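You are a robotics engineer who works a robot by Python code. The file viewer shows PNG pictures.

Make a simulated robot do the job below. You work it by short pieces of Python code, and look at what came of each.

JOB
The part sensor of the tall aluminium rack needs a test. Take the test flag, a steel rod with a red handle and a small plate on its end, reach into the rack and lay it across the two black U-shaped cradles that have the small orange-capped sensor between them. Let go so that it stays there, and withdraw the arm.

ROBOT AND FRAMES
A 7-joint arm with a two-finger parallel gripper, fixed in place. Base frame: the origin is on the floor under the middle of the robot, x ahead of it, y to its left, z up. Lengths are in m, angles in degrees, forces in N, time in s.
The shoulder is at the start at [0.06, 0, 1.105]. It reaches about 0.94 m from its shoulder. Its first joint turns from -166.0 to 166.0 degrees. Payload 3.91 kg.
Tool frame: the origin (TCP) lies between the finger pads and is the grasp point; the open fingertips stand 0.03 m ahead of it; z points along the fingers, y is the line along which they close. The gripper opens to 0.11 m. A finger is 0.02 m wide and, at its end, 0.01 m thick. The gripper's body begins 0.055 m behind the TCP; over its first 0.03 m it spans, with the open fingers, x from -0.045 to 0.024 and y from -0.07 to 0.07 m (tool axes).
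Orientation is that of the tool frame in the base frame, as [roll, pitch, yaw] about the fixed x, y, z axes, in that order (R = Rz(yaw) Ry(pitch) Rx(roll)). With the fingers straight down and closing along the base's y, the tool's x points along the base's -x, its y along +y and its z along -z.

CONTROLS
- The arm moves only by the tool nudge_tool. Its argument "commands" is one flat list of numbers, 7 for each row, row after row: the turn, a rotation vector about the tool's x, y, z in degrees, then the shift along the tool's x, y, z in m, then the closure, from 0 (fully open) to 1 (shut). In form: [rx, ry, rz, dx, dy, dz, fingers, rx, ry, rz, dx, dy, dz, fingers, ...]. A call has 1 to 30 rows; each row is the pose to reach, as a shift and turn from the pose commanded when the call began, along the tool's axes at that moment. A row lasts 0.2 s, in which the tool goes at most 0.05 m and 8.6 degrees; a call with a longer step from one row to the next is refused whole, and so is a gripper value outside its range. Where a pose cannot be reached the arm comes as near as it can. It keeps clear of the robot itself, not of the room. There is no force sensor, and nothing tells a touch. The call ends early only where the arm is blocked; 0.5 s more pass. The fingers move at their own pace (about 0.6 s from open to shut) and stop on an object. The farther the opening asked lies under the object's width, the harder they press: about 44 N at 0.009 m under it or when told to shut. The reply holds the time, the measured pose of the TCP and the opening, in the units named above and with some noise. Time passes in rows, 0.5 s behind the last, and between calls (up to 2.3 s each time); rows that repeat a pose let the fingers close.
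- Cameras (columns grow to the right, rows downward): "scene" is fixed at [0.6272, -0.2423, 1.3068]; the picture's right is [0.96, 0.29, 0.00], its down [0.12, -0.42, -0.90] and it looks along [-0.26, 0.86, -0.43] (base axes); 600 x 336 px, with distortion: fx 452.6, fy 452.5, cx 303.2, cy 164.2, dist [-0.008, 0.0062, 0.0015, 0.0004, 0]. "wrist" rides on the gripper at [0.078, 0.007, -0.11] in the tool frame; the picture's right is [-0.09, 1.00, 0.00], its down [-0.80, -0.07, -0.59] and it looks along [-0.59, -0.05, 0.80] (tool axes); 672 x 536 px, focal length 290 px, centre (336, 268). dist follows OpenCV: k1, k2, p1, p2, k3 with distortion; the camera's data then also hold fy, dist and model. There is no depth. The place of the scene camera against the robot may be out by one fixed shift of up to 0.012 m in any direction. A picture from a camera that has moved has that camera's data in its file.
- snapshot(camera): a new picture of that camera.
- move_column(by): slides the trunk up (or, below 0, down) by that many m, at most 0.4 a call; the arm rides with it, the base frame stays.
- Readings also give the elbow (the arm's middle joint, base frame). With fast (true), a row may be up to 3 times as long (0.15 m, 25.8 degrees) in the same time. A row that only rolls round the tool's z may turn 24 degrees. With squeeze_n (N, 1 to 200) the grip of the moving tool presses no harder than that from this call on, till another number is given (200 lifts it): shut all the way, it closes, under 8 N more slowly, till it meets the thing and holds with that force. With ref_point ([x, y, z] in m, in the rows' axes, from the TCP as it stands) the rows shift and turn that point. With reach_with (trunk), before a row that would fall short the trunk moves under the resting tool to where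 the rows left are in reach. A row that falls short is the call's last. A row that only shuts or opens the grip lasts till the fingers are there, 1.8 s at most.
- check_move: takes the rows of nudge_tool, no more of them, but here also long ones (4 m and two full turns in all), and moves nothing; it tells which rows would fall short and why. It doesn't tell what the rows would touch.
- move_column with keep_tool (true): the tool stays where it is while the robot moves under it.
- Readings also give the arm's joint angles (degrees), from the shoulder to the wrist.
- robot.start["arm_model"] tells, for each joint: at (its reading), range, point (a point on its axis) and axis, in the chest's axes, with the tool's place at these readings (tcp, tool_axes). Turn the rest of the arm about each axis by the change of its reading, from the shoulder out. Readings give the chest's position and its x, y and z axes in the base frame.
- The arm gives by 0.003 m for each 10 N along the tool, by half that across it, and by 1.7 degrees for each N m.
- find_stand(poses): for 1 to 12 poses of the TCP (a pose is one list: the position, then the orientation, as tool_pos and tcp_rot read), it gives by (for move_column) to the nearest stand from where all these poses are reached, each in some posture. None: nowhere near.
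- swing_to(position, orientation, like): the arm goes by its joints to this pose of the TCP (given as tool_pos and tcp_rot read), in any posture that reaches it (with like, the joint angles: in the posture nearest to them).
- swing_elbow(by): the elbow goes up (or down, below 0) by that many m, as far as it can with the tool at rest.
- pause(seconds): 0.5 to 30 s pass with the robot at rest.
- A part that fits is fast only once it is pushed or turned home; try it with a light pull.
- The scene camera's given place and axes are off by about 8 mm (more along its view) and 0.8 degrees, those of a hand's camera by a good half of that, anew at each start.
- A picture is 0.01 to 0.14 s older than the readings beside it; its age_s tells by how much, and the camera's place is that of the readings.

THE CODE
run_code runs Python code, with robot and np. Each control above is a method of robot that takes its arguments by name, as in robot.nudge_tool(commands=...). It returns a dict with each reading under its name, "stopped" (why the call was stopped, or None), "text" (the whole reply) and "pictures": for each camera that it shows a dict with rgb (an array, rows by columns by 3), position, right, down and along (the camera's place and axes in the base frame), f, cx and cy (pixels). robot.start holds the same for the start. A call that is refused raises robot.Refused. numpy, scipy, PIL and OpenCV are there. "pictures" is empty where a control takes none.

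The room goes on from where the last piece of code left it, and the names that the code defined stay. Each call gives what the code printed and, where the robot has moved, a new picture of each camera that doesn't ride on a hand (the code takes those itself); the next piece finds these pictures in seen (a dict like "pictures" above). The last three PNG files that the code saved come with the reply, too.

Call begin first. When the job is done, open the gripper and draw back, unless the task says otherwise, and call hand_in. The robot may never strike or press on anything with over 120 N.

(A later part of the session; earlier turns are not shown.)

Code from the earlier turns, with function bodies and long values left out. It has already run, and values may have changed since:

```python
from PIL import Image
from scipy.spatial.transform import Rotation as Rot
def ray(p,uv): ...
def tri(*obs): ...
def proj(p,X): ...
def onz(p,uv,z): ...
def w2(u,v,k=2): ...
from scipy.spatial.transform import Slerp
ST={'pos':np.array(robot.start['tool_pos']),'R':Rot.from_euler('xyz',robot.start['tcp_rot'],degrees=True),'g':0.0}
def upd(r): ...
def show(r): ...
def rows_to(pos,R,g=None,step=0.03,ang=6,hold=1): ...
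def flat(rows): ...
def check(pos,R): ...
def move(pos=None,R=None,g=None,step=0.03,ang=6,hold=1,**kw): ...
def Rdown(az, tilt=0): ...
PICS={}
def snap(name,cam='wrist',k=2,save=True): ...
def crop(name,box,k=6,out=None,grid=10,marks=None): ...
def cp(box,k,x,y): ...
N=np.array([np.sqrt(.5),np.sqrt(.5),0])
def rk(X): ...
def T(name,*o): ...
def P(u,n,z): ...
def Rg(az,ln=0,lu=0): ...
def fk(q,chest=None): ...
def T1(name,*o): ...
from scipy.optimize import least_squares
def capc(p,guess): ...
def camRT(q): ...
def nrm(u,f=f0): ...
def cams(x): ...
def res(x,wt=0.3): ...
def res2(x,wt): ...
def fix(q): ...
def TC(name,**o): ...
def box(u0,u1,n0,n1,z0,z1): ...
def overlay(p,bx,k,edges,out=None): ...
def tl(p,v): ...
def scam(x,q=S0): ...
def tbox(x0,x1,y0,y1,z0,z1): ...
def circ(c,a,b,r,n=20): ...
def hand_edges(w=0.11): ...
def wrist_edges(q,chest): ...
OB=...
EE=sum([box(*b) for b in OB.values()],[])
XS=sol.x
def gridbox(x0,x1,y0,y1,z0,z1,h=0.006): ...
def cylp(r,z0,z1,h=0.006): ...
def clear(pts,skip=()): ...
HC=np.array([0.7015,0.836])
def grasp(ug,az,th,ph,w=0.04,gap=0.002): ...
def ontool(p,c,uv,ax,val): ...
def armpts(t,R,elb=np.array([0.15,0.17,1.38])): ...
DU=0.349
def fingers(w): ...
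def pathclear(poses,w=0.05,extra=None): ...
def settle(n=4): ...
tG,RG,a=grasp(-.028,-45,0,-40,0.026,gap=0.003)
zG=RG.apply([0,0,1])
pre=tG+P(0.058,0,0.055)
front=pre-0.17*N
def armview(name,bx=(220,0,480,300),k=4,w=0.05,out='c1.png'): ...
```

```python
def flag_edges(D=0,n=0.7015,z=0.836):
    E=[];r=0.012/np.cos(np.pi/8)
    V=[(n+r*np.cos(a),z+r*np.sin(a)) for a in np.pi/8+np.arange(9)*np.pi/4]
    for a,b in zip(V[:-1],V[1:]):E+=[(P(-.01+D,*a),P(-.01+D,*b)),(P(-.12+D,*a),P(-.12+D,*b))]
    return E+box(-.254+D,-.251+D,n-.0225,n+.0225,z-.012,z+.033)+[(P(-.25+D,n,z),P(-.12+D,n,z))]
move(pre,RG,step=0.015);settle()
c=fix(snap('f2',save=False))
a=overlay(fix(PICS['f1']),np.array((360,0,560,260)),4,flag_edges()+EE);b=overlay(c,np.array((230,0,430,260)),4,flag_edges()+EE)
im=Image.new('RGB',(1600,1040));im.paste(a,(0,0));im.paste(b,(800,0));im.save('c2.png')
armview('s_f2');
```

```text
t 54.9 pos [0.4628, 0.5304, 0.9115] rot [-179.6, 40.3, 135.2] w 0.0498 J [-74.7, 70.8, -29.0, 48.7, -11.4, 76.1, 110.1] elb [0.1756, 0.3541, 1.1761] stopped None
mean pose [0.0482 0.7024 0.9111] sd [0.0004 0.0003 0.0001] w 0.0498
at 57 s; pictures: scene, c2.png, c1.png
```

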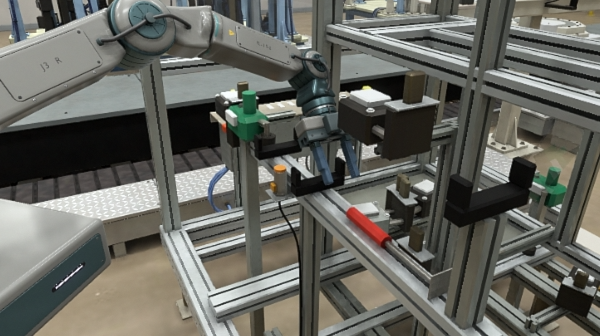

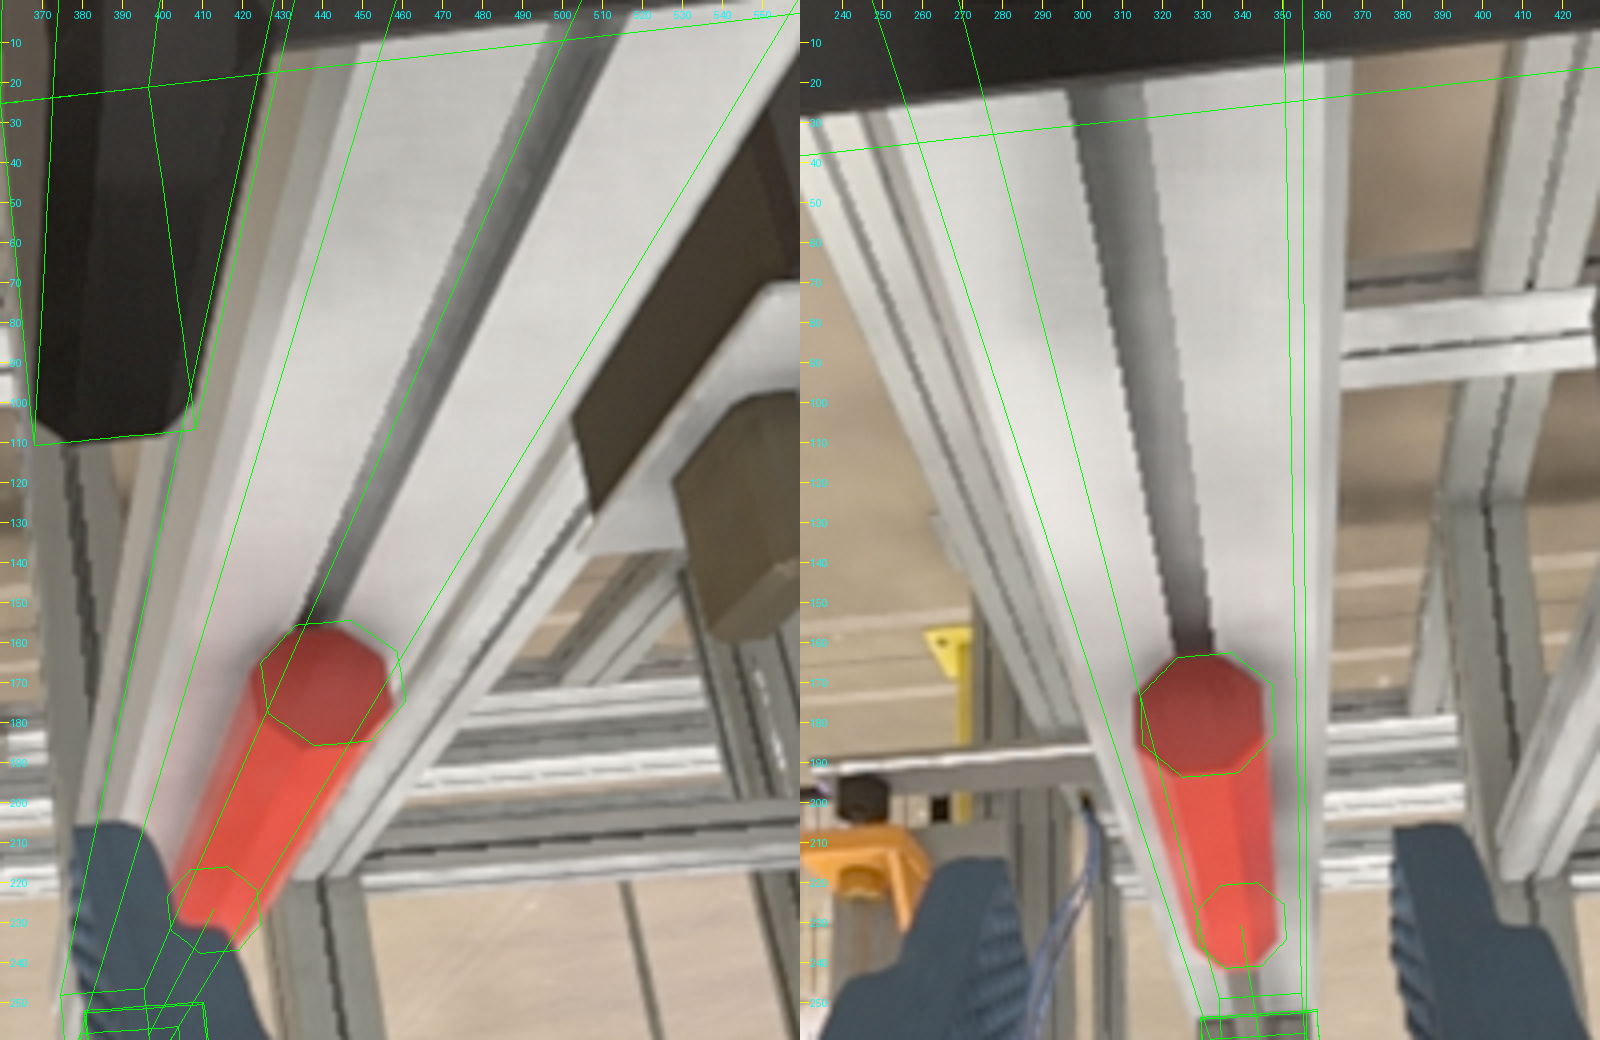

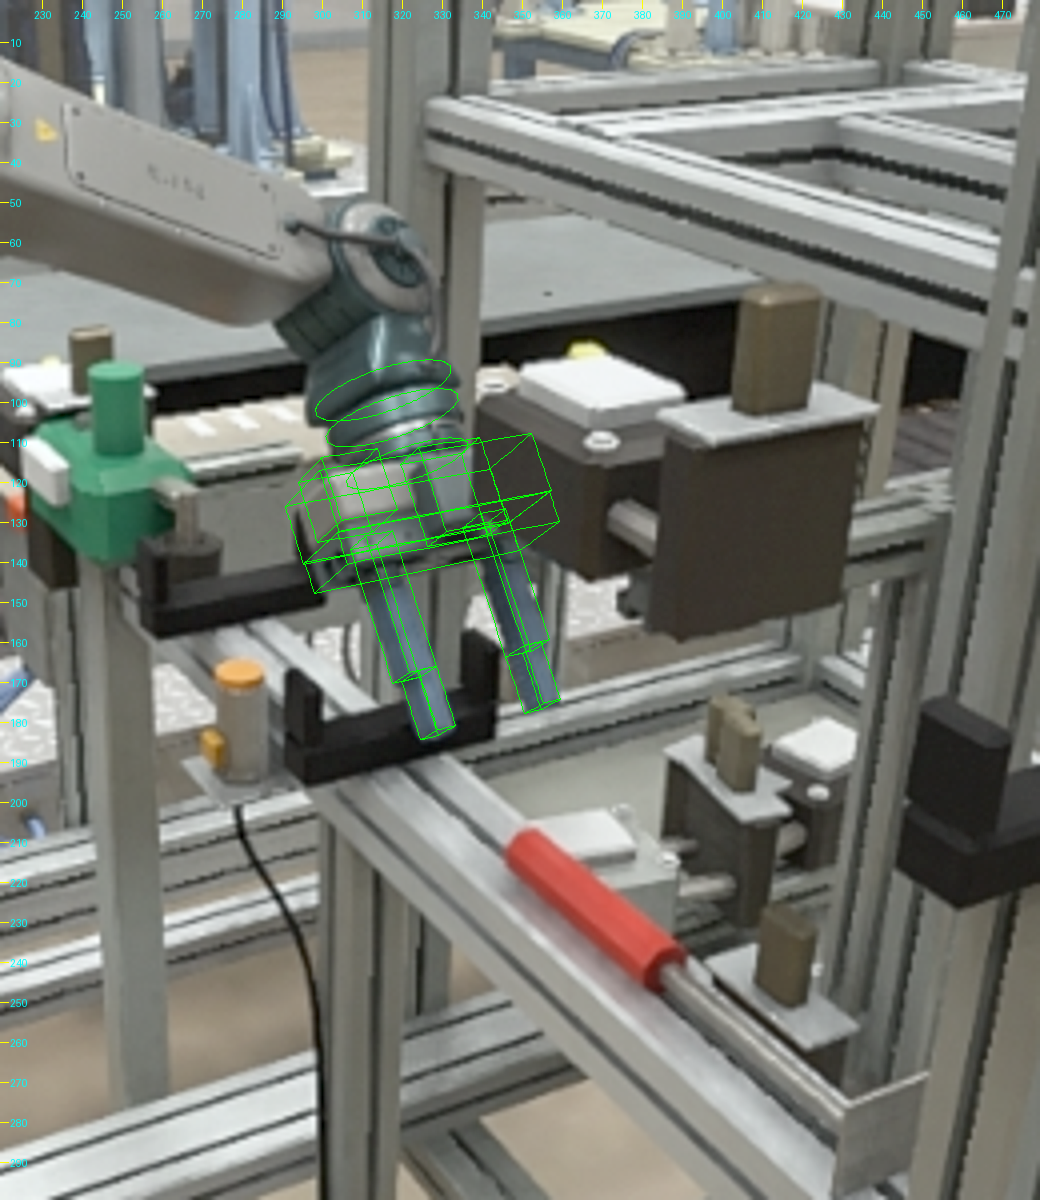

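```python
HC[:]=[0.7003,0.836]
def go(pos=None,R=None,g=None,K=0.35,**kw):
    # move with a filtered pose estimate (the readings are noisy)
    pos=ST['pos'] if pos is None else np.array(pos,float);R=ST['R'] if R is None else R
    r=move(pos,R,g,**kw)
    if not r['stopped'] and np.linalg.norm(ST['pos']-pos)<0.005:
        ST['pos']=pos+K*(ST['pos']-pos);ST['R']=Slerp([0,1],Rot.concatenate([R,ST['R']]))(K)
    print('   rack',rk(np.array(r['tool_pos'])),'aim',rk(pos));return r
tG,RG,a=grasp(-.028,-45,0,-40,0.026,gap=0.003)
go(tG+P(0.016,0,0.013),RG,step=0.01);settle(3)
go(tG,RG,step=0.005);settle(3)
c=fix(snap('f3',save=False))
overlay(c,np.array((230,100,430,320)),5,flag_edges(0,0.7003),'c2.png')
armview('s_f3',(270,70,470,310),5);
```

```text
t 58.5 pos [0.4931, 0.4991, 0.8686] rot [-180.0, 39.8, 135.0] w 0.0498 J [-72.6, 71.9, -29.1, 54.6, -11.6, 67.9, 110.3] elb [0.188, 0.3499, 1.1724] stopped None
   rack [0.0042 0.7016 0.8686] aim [0.0051 0.7003 0.8694]
mean pose [0.0045 0.7017 0.8689] sd [0. 0. 0.] w 0.0498
t 61.2 pos [0.5, 0.4859, 0.8568] rot [-180.0, 39.9, 135.0] w 0.0498 J [-71.9, 72.2, -29.3, 56.5, -11.7, 65.3, 110.3] elb [0.1938, 0.3477, 1.1717] stopped None
   rack [-0.01    0.6971  0.8568] aim [-0.0109  0.7003  0.8564]
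mean pose [-0.0094  0.6971  0.857 ] sd [0. 0. 0.] w 0.0498
at 63 s; pictures: scene, c2.png, c1.png
```

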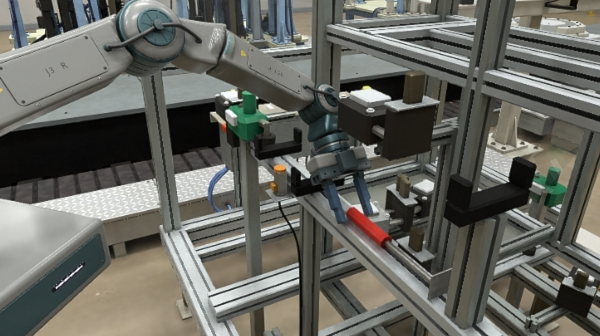

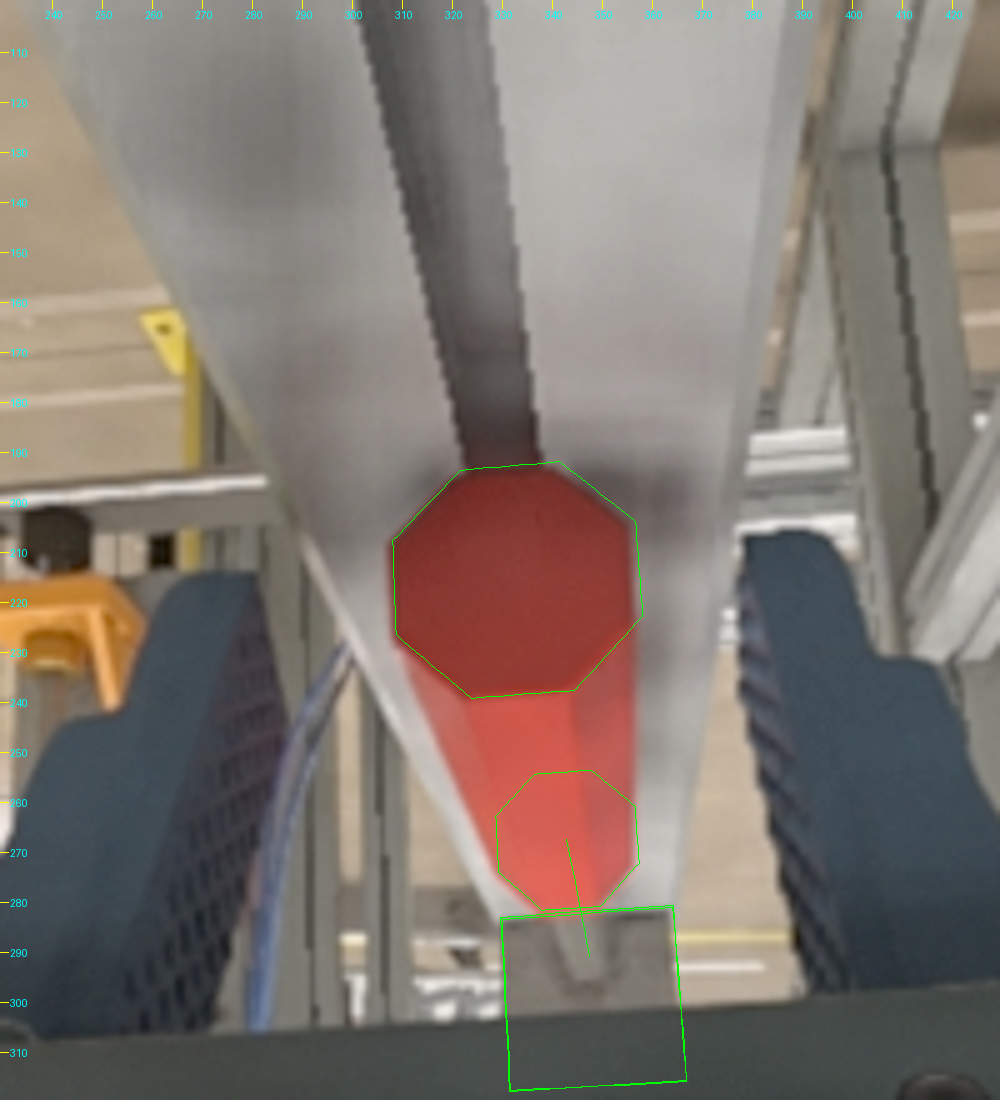

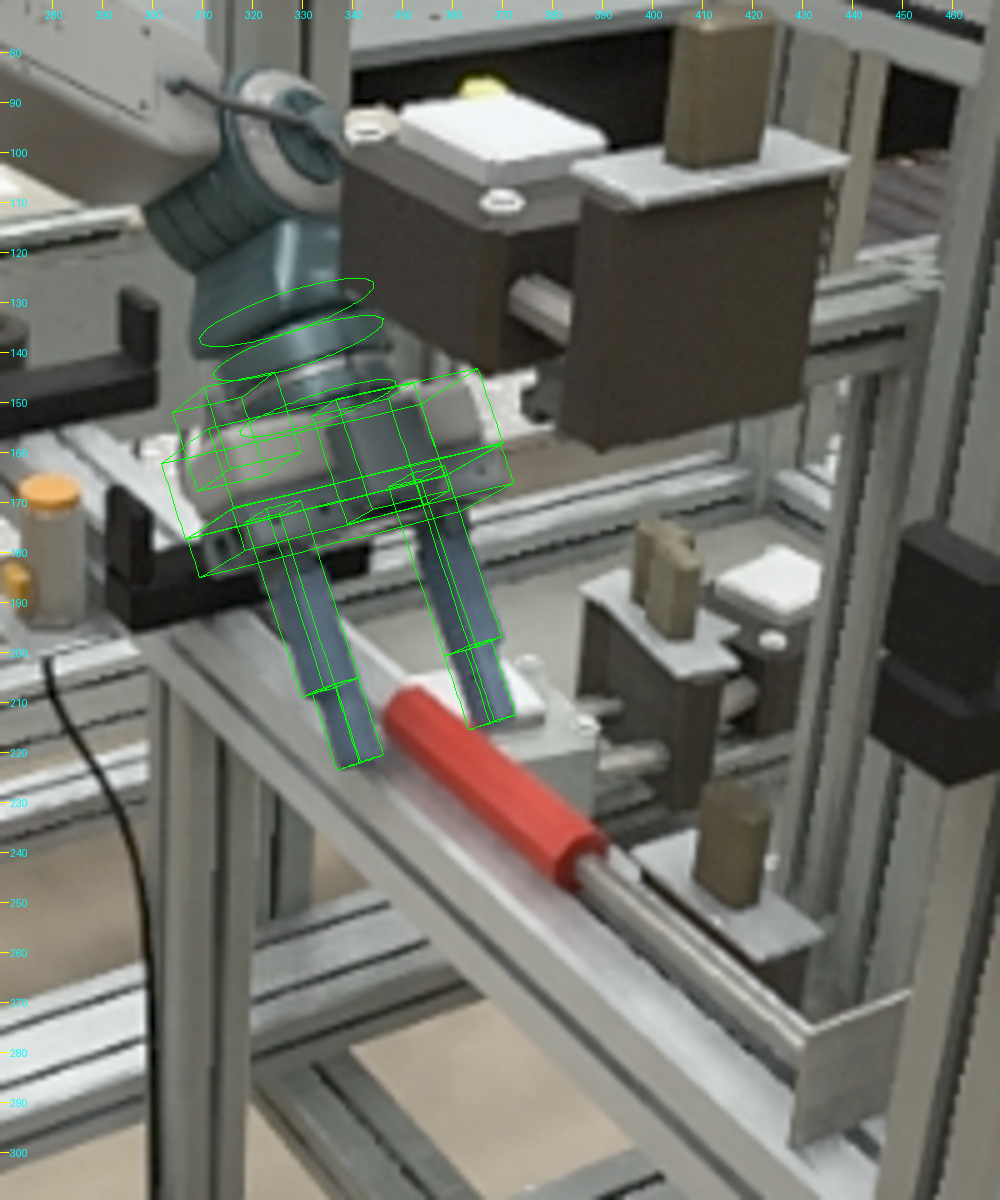

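```python
go(ST['pos']+0.0025*N,ST['R'],step=0.005)
go(g=1.0,hold=6,squeeze_n=30)
c=fix(snap('f4',save=False))
overlay(c,np.array((230,100,430,320)),5,flag_edges(0,0.7003),'c2.png')
armview('s_f4',(270,70,470,310),5,w=0.024);
```

```text
t 63.2 pos [0.5027, 0.4894, 0.8576] rot [-180.0, 39.8, 135.0] w 0.0498 J [-71.5, 72.7, -29.2, 55.1, -11.6, 66.0, 110.2] elb [0.1972, 0.3492, 1.1655] stopped None
   rack [-0.0094  0.7015  0.8576] aim [-0.0094  0.6996  0.857 ]
t 65.6 pos [0.5032, 0.489, 0.8572] rot [-179.7, 40.1, 135.1] w 0.0234 J [-71.5, 72.9, -29.2, 54.7, -11.7, 66.4, 110.1] elb [0.1944, 0.3487, 1.1649] stopped None
   rack [-0.01    0.7016  0.8572] aim [-0.0094  0.7003  0.8572]
at 66 s; pictures: scene, c2.png, c1.png
```

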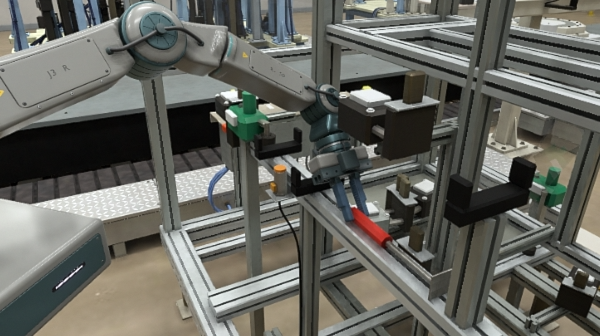

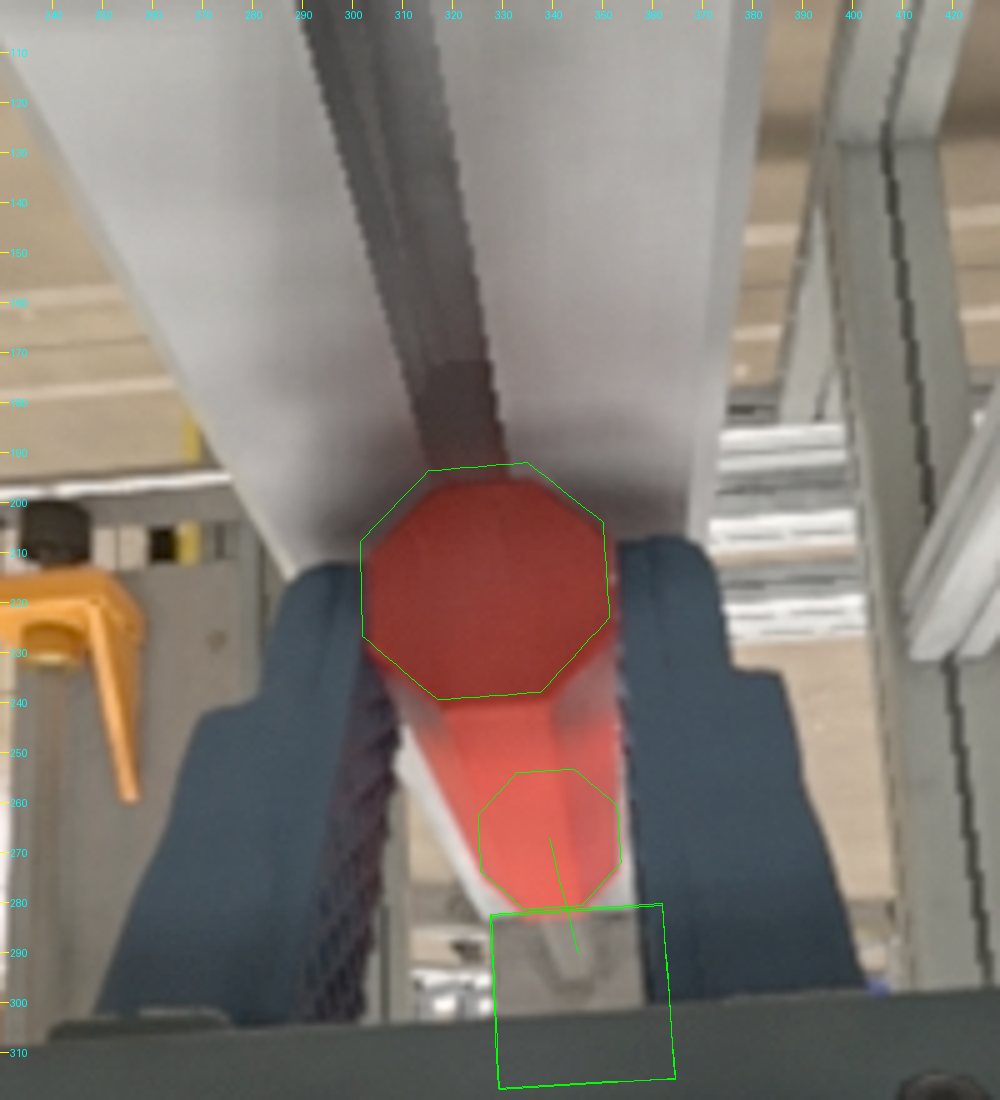

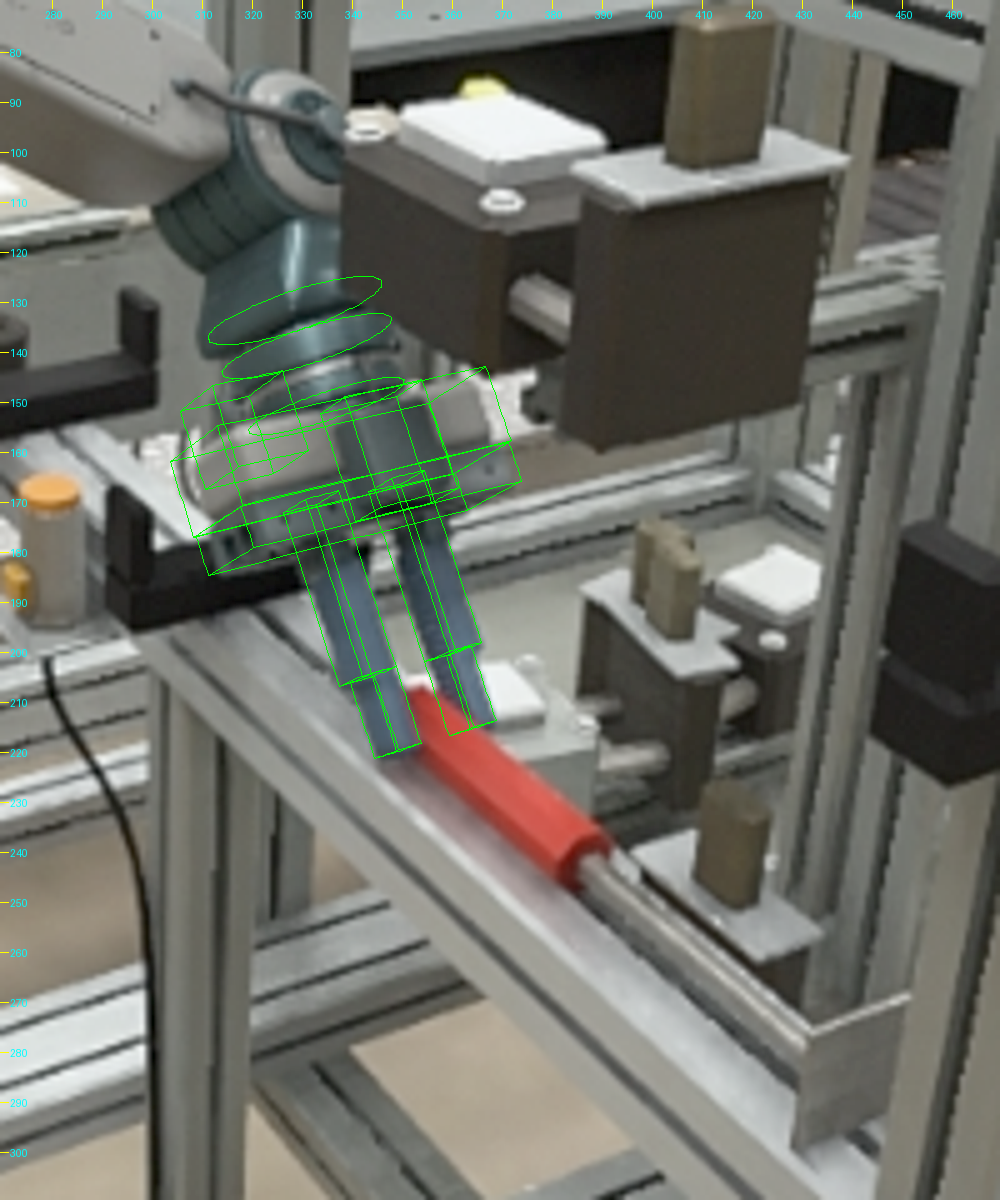

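```python
t0=ST['pos'].copy();R0=ST['R']
pathclear([(t0,R0),(t0+P(0.008,0,0.003),R0),(t0+P(0.044,0,0.005),R0)],w=0.024)
go(t0+P(0.008,0,0.003),R0,step=0.004,hold=0)
go(t0+P(0.044,0,0.005),R0,step=0.006)
c=fix(snap('f5',save=False))
overlay(c,np.array((230,100,430,320)),5,flag_edges(0.044,0.701,0.841),'c2.png')
p=snap('s_f5','scene',save=False)
overlay(scam(XS,p),np.array((280,140,460,310)),6,flag_edges(0.044,0.701,0.841),'c1.png');
```

```text
to [-0.0016  0.7007  0.8602] body (0.0216, 'block') fingers (0.0038, 'beam') load (9,)
  to [0.0344 0.7007 0.8622] body (0.0175, 'nk') fingers (0.0068, 'beam') load (9,)
t 66.7 pos [0.4981, 0.494, 0.8597] rot [-179.7, 39.9, 135.2] w 0.0234 J [-71.9, 72.9, -29.0, 54.1, -11.5, 67.3, 110.3] elb [0.1954, 0.3473, 1.1682] stopped None
   rack [-0.0029  0.7015  0.8597] aim [-0.0016  0.7007  0.8602]
t 68.8 pos [0.4725, 0.5207, 0.8617] rot [-179.9, 40.4, 134.9] w 0.0234 J [-73.8, 74.6, -28.7, 49.5, -11.1, 71.6, 112.0] elb [0.1811, 0.3518, 1.1518] stopped None
   rack [0.0341 0.7023 0.8617] aim [0.0344 0.7007 0.8622]
at 69 s; pictures: scene, c2.png, c1.png
```

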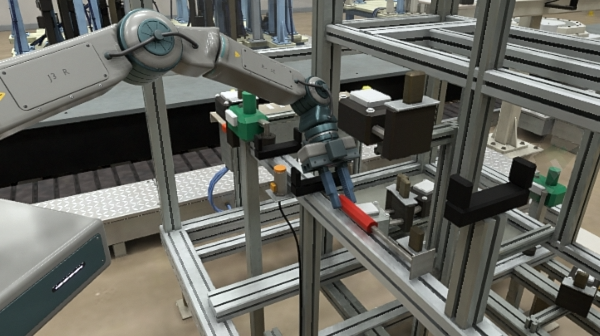

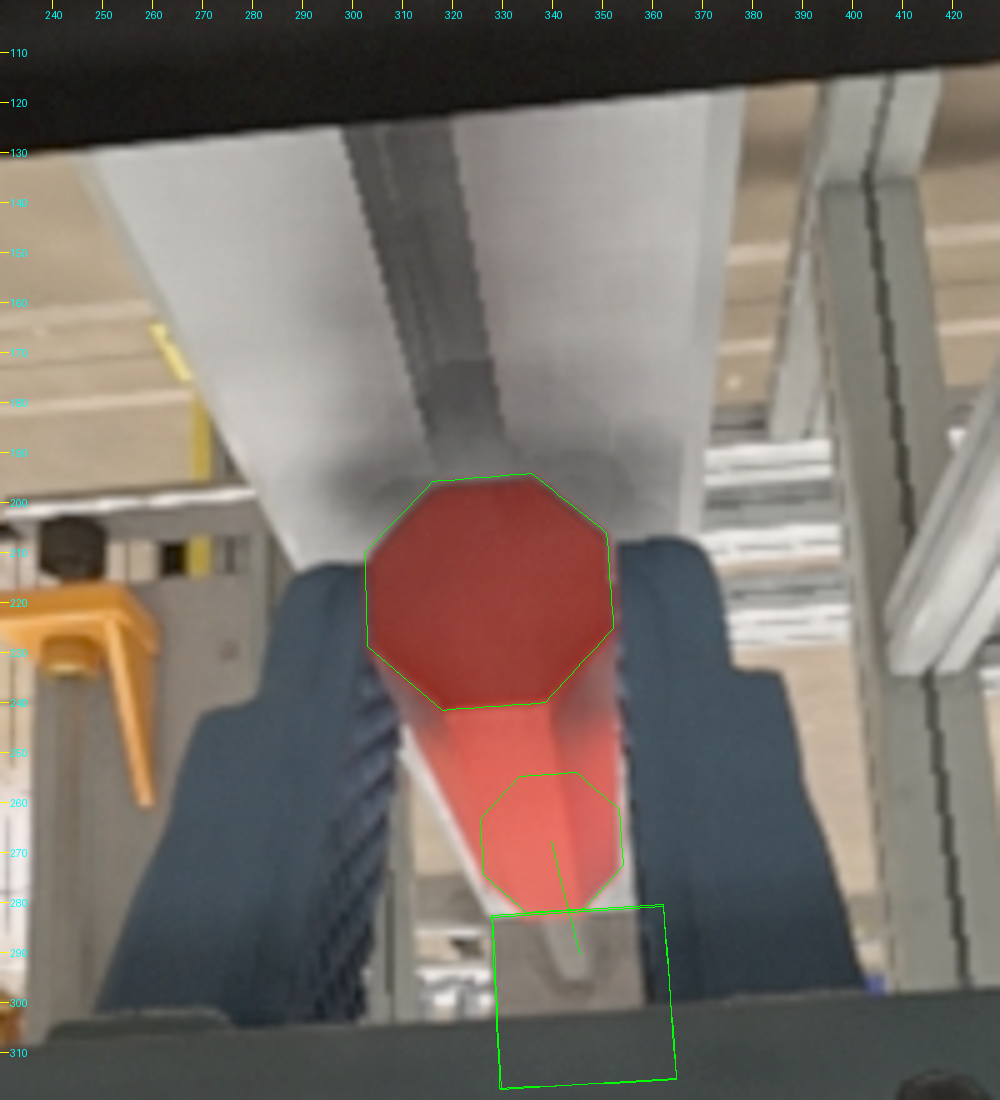

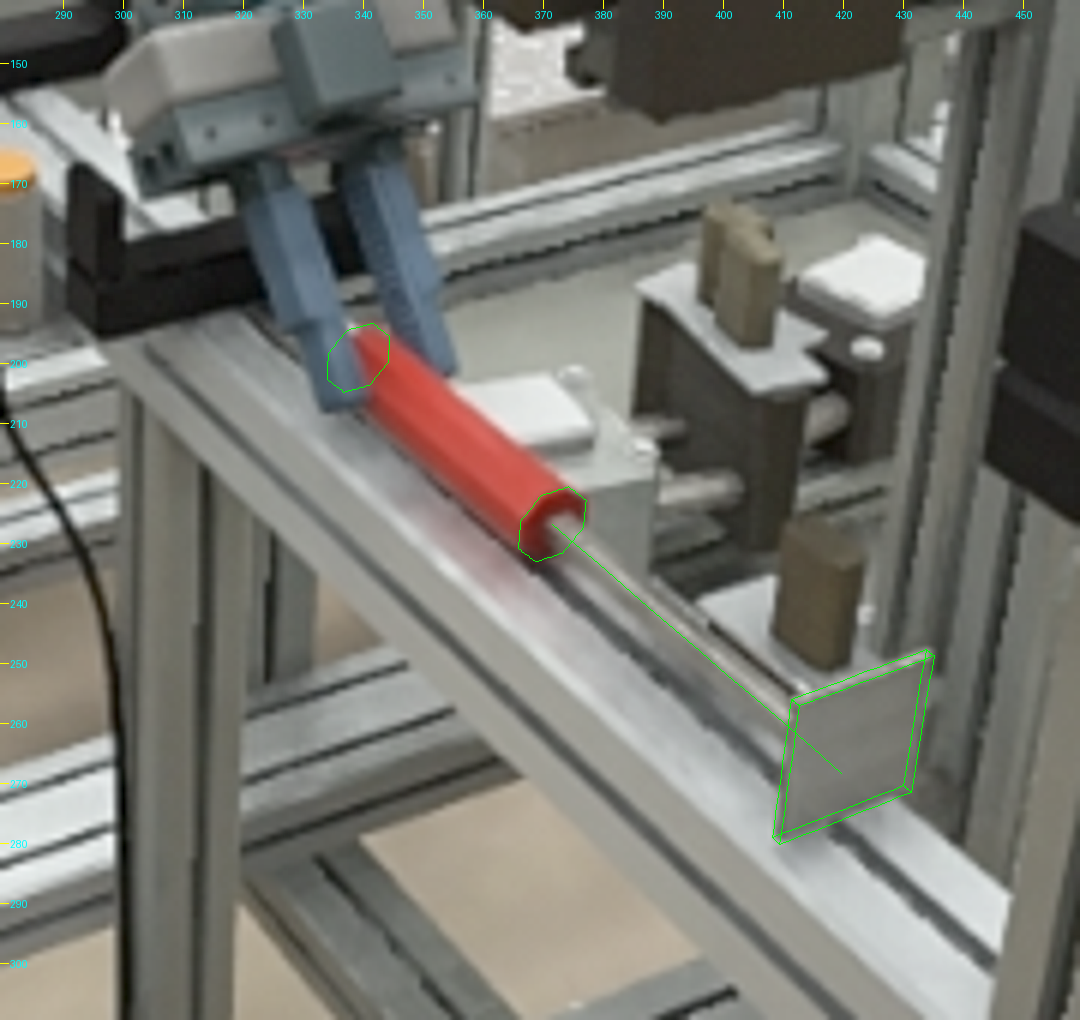

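```python
go(t0+P(0.044,0,-0.0005),R0,step=0.003)
go(g=0.62,hold=4)
t2,R2,a=grasp(0.002,-45,0,-30,0.026,gap=0.003)
pathclear([(ST['pos'],ST['R']),(t2,R2),(t2+P(0.01,0,0.006),R2),(t2+P(0.058,0,0.008),R2),(t2+P(0.058,0,0),R2)],w=0.042)
SH=np.array([0.06,0,1.06])
for th in(8,12):
  for ug in(-.09,-.075,-.06):
    for ph in(-15,-18,-21,-24,-27):
        t,R,a=grasp(ug+0.102,-45,th,ph,0.026,gap=0.002)
        c=clear(armpts(t,R))
        if c[0]<0.011:continue
        tp=t+P(DU-.102,-0.015,0.023)
        c2=clear(armpts(tp,R,np.array([0.1,0.37,1.17])))
        print(th,ug,ph,c,c2,'reach',round(np.linalg.norm(tp-0.205*R.apply([0,0,1])-SH),3),'a',round(a,4))
p=snap('s_f6','scene',save=False)
overlay(scam(XS,p),np.array((280,140,460,310)),6,flag_edges(0.044,0.701,0.836),'c1.png');
```

```text
t 69.5 pos [0.4728, 0.5201, 0.857] rot [-179.9, 40.3, 134.9] w 0.0234 J [-73.7, 75.1, -28.6, 49.4, -11.0, 71.4, 112.2] elb [0.1824, 0.3572, 1.1501] stopped None
   rack [0.0334 0.7021 0.857 ] aim [0.0344 0.7007 0.8567]
t 70.9 pos [0.4729, 0.5203, 0.8568] rot [179.8, 39.7, 134.9] w 0.0416 J [-73.7, 74.9, -28.5, 49.7, -10.9, 70.9, 112.2] elb [0.1826, 0.3543, 1.1542] stopped None
   rack [0.0335 0.7023 0.8568] aim [0.034  0.7012 0.8568]
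  to [0.0147 0.7003 0.858 ] body (0.0144, 'nf') fingers (0.003, 'beam') load (9,)
  to [0.0247 0.7003 0.864 ] body (0.0198, 'block') fingers (0.003, 'beam') load (9,)
  to [0.0727 0.7003 0.866 ] body (0.0189, 'nf') fingers (0.009, 'beam') load (9,)
  to [0.0727 0.7003 0.858 ] body (0.0116, 'nf') fingers (0.003, 'beam') load (9,)
8 -0.09 -24 (0.0135, 'block') (0.0262, 'gtop') reach 0.73 a 0.0037
8 -0.09 -27 (0.0221, 'block') (0.0213, 'gtop') reach 0.737 a 0.0032
8 -0.075 -18 (0.0111, 'block') (0.0268, 'gtop') reach 0.725 a 0.0046
8 -0.075 -21 (0.0196, 'block') (0.0182, 'gtop') reach 0.732 a 0.0041
8 -0.075 -24 (0.0253, 'nf') (0.0112, 'gtop') reach 0.738 a 0.0037
8 -0.075 -27 (0.0211, 'nf') (0.0063, 'gtop') reach 0.745 a 0.0032
8 -0.06 -15 (0.017, 'block') (0.0255, 'gtop') reach 0.726 a 0.005
8 -0.06 -18 (0.0216, 'nf') (0.0164, 'gtop') reach 0.733 a 0.0046
8 -0.06 -21 (0.0174, 'nf') (0.0073, 'gtop') reach 0.74 a 0.0041
8 -0.06 -24 (0.0133, 'nf') (-0.0007, 'gtop') reach 0.747 a 0.0037
12 -0.09 -24 (0.0159, 'block') (0.0257, 'gtop') reach 0.718 a 0.0023
12 -0.09 -27 (0.0243, 'block') (0.0207, 'gtop') reach 0.725 a 0.0018
12 -0.075 -18 (0.0133, 'block') (0.0266, 'gtop') reach 0.712 a 0.0033
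12 -0.075 -21 (0.022, 'block') (0.0179, 'gtop') reach 0.719 a 0.0028
12 -0.075 -24 (0.0241, 'nf') (0.0108, 'gtop') reach 0.726 a 0.0023
12 -0.075 -27 (0.0197, 'nf') (0.0057, 'gtop') reach 0.733 a 0.0018
12 -0.06 -15 (0.0195, 'block') (0.0255, 'gtop') reach 0.714 a 0.0037
12 -0.06 -18 (0.0198, 'nf') (0.0164, 'gtop') reach 0.721 a 0.0033
12 -0.06 -21 (0.0156, 'nf') (0.0073, 'gtop') reach 0.728 a 0.0028
12 -0.06 -24 (0.0114, 'nf') (-0.001, 'gtop') reach 0.735 a 0.0023
at 71 s; pictures: scene, c1.png
```

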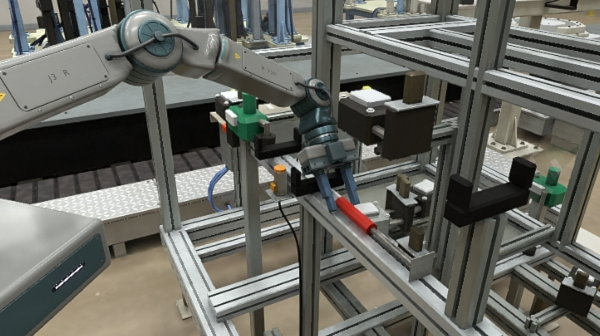

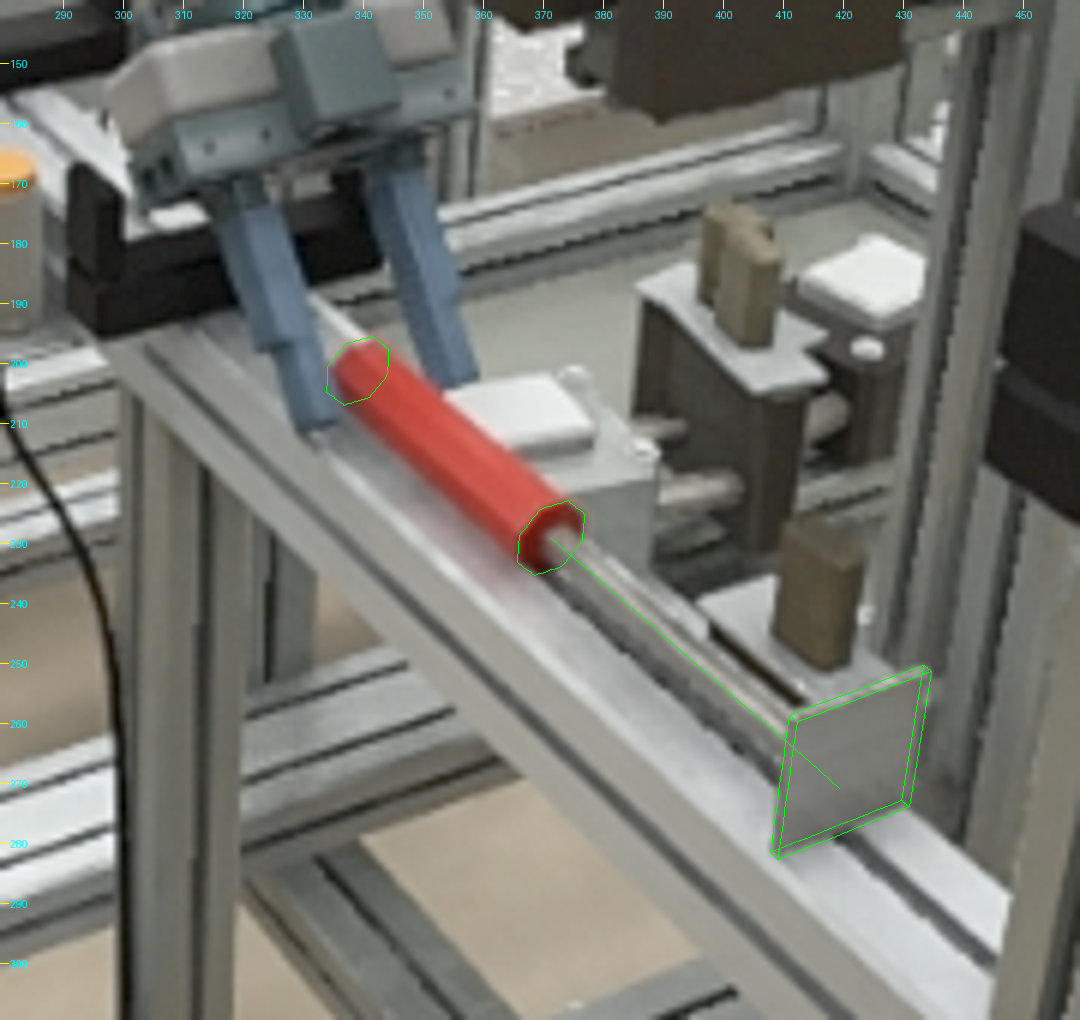

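```python
HC[:]=[0.7012,0.836]
t2,R2,a=grasp(0.003,-45,0,-30,0.026,gap=0.003)
go(t2+P(0,0,0.002),R2,step=0.004,ang=2)
go(t2,R2,step=0.004)
r=go(g=1.0,hold=6)
assert 0.02<r['grip_width']<0.027
t0=ST['pos'].copy();R0=ST['R']
go(t0+P(0.008,0,0.005),R0,step=0.004,hold=0)
go(t0+P(0.059,0,0.007),R0,step=0.007)
c=fix(snap('f7',save=False))
overlay(c,np.array((200,20,460,320)),4,flag_edges(0.103,0.7012,0.843)+EE,'c2.png')
p=snap('s_f7','scene',save=False)
overlay(scam(XS,p),np.array((270,110,450,290)),6,flag_edges(0.103,0.7012,0.843),'c1.png');
```

```text
t 72.6 pos [0.4836, 0.5062, 0.8599] rot [-179.9, 30.2, 135.0] w 0.0416 J [-69.7, 69.1, -24.5, 56.7, -7.1, 63.9, 107.4] elb [0.2014, 0.3377, 1.1908] stopped None
   rack [0.016  0.6999 0.8599] aim [0.0157 0.7012 0.86  ]
t 73.1 pos [0.4844, 0.5071, 0.8576] rot [-179.9, 30.1, 135.0] w 0.0416 J [-69.7, 69.4, -24.5, 56.5, -7.1, 63.9, 107.5] elb [0.2046, 0.3378, 1.1879] stopped None
   rack [0.0161 0.7011 0.8576] aim [0.0157 0.7012 0.858 ]
t 75.3 pos [0.4847, 0.5065, 0.8573] rot [-179.8, 30.1, 135.0] w 0.0234 J [-69.6, 69.4, -24.5, 56.4, -7.1, 64.0, 107.5] elb [0.2046, 0.3378, 1.1879] stopped None
   rack [0.0154 0.7009 0.8573] aim [0.0158 0.7012 0.8578]
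t 76.3 pos [0.478, 0.5125, 0.8627] rot [-179.9, 30.0, 135.1] w 0.0234 J [-70.0, 69.3, -24.3, 55.5, -6.9, 65.1, 107.7] elb [0.1999, 0.3413, 1.1888] stopped None
   rack [0.0244 0.7004 0.8627] aim [0.0237 0.7011 0.8627]
t 78.8 pos [0.4427, 0.5462, 0.8651] rot [-180.0, 29.9, 135.0] w 0.0235 J [-72.9, 71.4, -23.8, 50.2, -6.3, 69.9, 110.5] elb [0.1833, 0.3474, 1.1731] stopped None
   rack [0.0732 0.6993 0.8651] aim [0.0747 0.7011 0.8647]
at 79 s; pictures: scene, c2.png, c1.png
```

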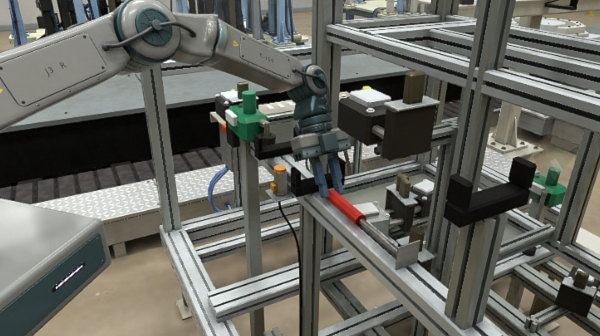

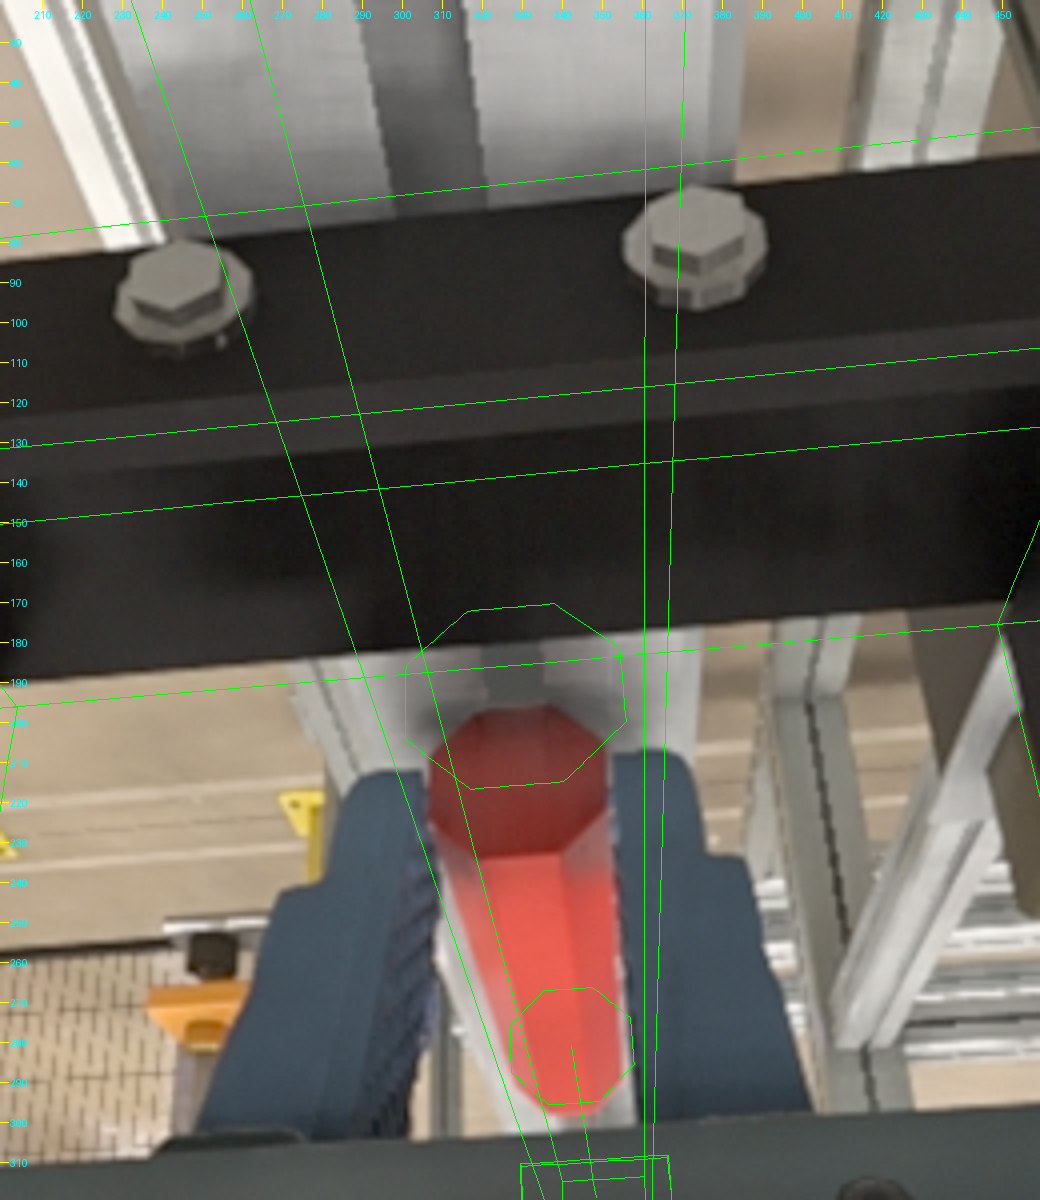

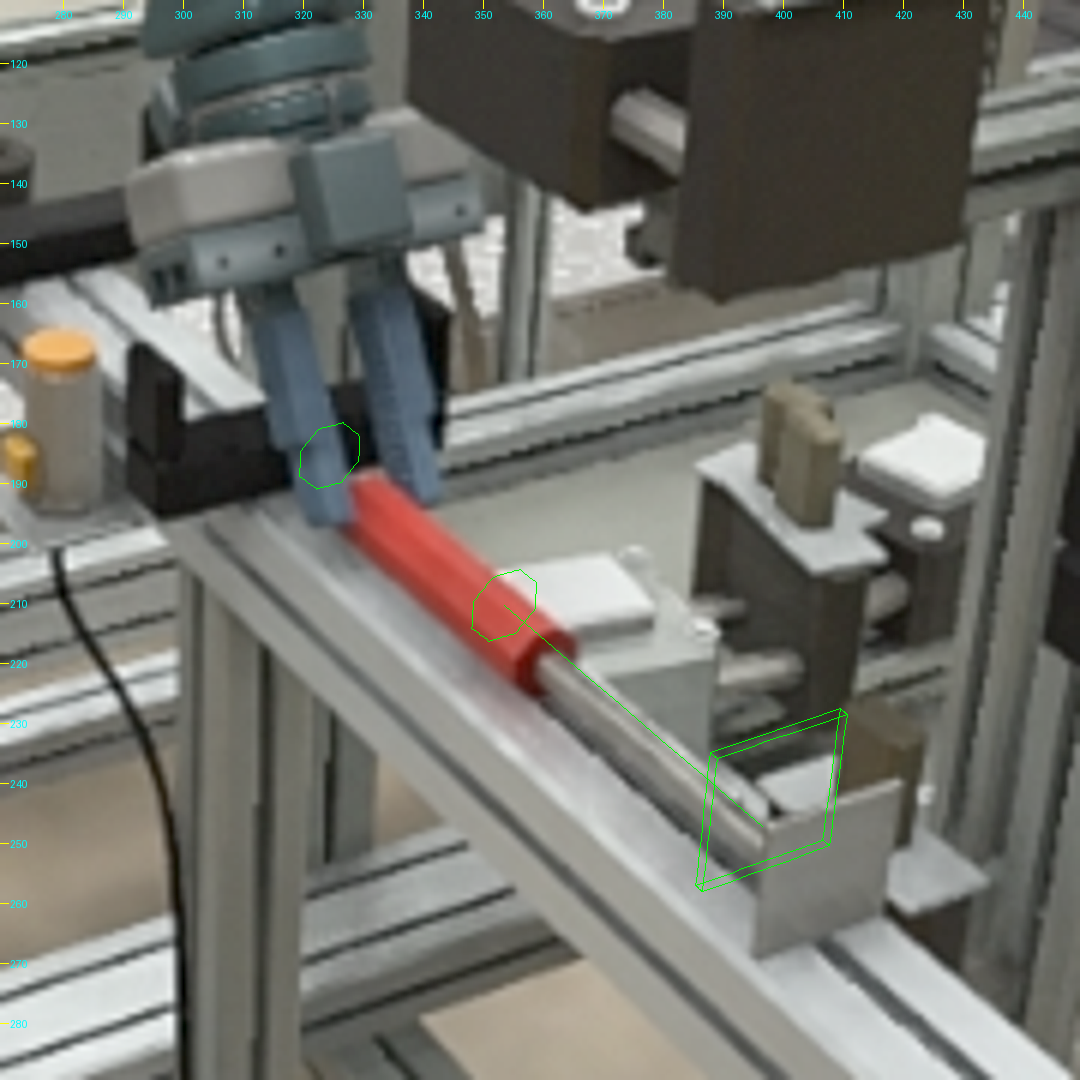

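```python
cs=scam(XS,p)
def onn(c,uv,n):
    o,d=ray(c,uv);return rk(o+d*(n-o@N)/(d@N))
print('plate front bottom',onn(cs,(395.3,268.3),0.679),'front top',onn(cs,(397,246.3),0.679),'back top',onn(cs,(418.7,239.5),0.7235))
print('ref before',onn(cs,(408.5,281.8),0.679),onn(cs,(410.8,258.5),0.679))
def fitend(c,uvs,n0=0.701):
    r=0.012/np.cos(np.pi/8)
    def f(x):
        V=[proj(c,P(x[0],x[1]+r*np.cos(a+x[3]),x[2]+r*np.sin(a+x[3]))) for a in np.pi/8+np.arange(8)*np.pi/4]
        return np.concatenate([min((v-np.array(uv) for v in V),key=np.linalg.norm) for uv in uvs])
    best=min((least_squares(f,[u0,n0,z0,0],x_scale=.001) for u0 in(.06,.07,.08) for z0 in(.836,.842)),key=lambda s:s.cost)
    return best.x.round(4),best.fun.round(1)
crop(c,(290,180,380,260),12,'c1.png')
print(fitend(c,[(318.5,197.5),(337,195.5),(351,206),(351.5,221),(339.5,232.5),(320,234),(306.5,224),(306.5,209)]))
print(rk(c['tcp']+c['R'].apply([.01,0,.03])),rk(c['tcp']+c['R'].apply([-.01,0,.03])))
r=robot.pause(seconds=1);show(r)
p2=snap('s_f8','scene',save=False)
a=crop('s_f6',(300,160,450,300),5);b=crop('s_f8',(300,160,450,300),5)
im=Image.new('RGB',(1500,700));im.paste(a,(0,0));im.paste(b,(750,0));im.save('c2.png')
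```

```text
plate front bottom [-0.1744  0.679   0.8266] front top [-0.1722  0.679   0.8692] back top [-0.1726  0.7235  0.8678]
ref before [-0.2079  0.679   0.8241] [-0.2059  0.679   0.8684]
(array([ 0.0645,  0.6989,  0.8352, -0.0026]), array([ 0.7, -0.3, -0.1,  0.2, -0.7, -0.9,  0. , -0.3, -0.5,  0.7,  0.1,
        0.7,  0.3,  0.2,  0.2, -0.3]))
[0.0675 0.6994 0.8341] [0.0502 0.6994 0.8441]
t 79.8 pos [0.4429, 0.5461, 0.865] rot [180.0, 30.2, 135.0] w 0.0235 J [-72.9, 71.4, -23.8, 50.2, -6.3, 69.9, 110.5] elb [0.1833, 0.3474, 1.1731] stopped None
at 80 s; pictures: scene, c1.png, c2.png
```

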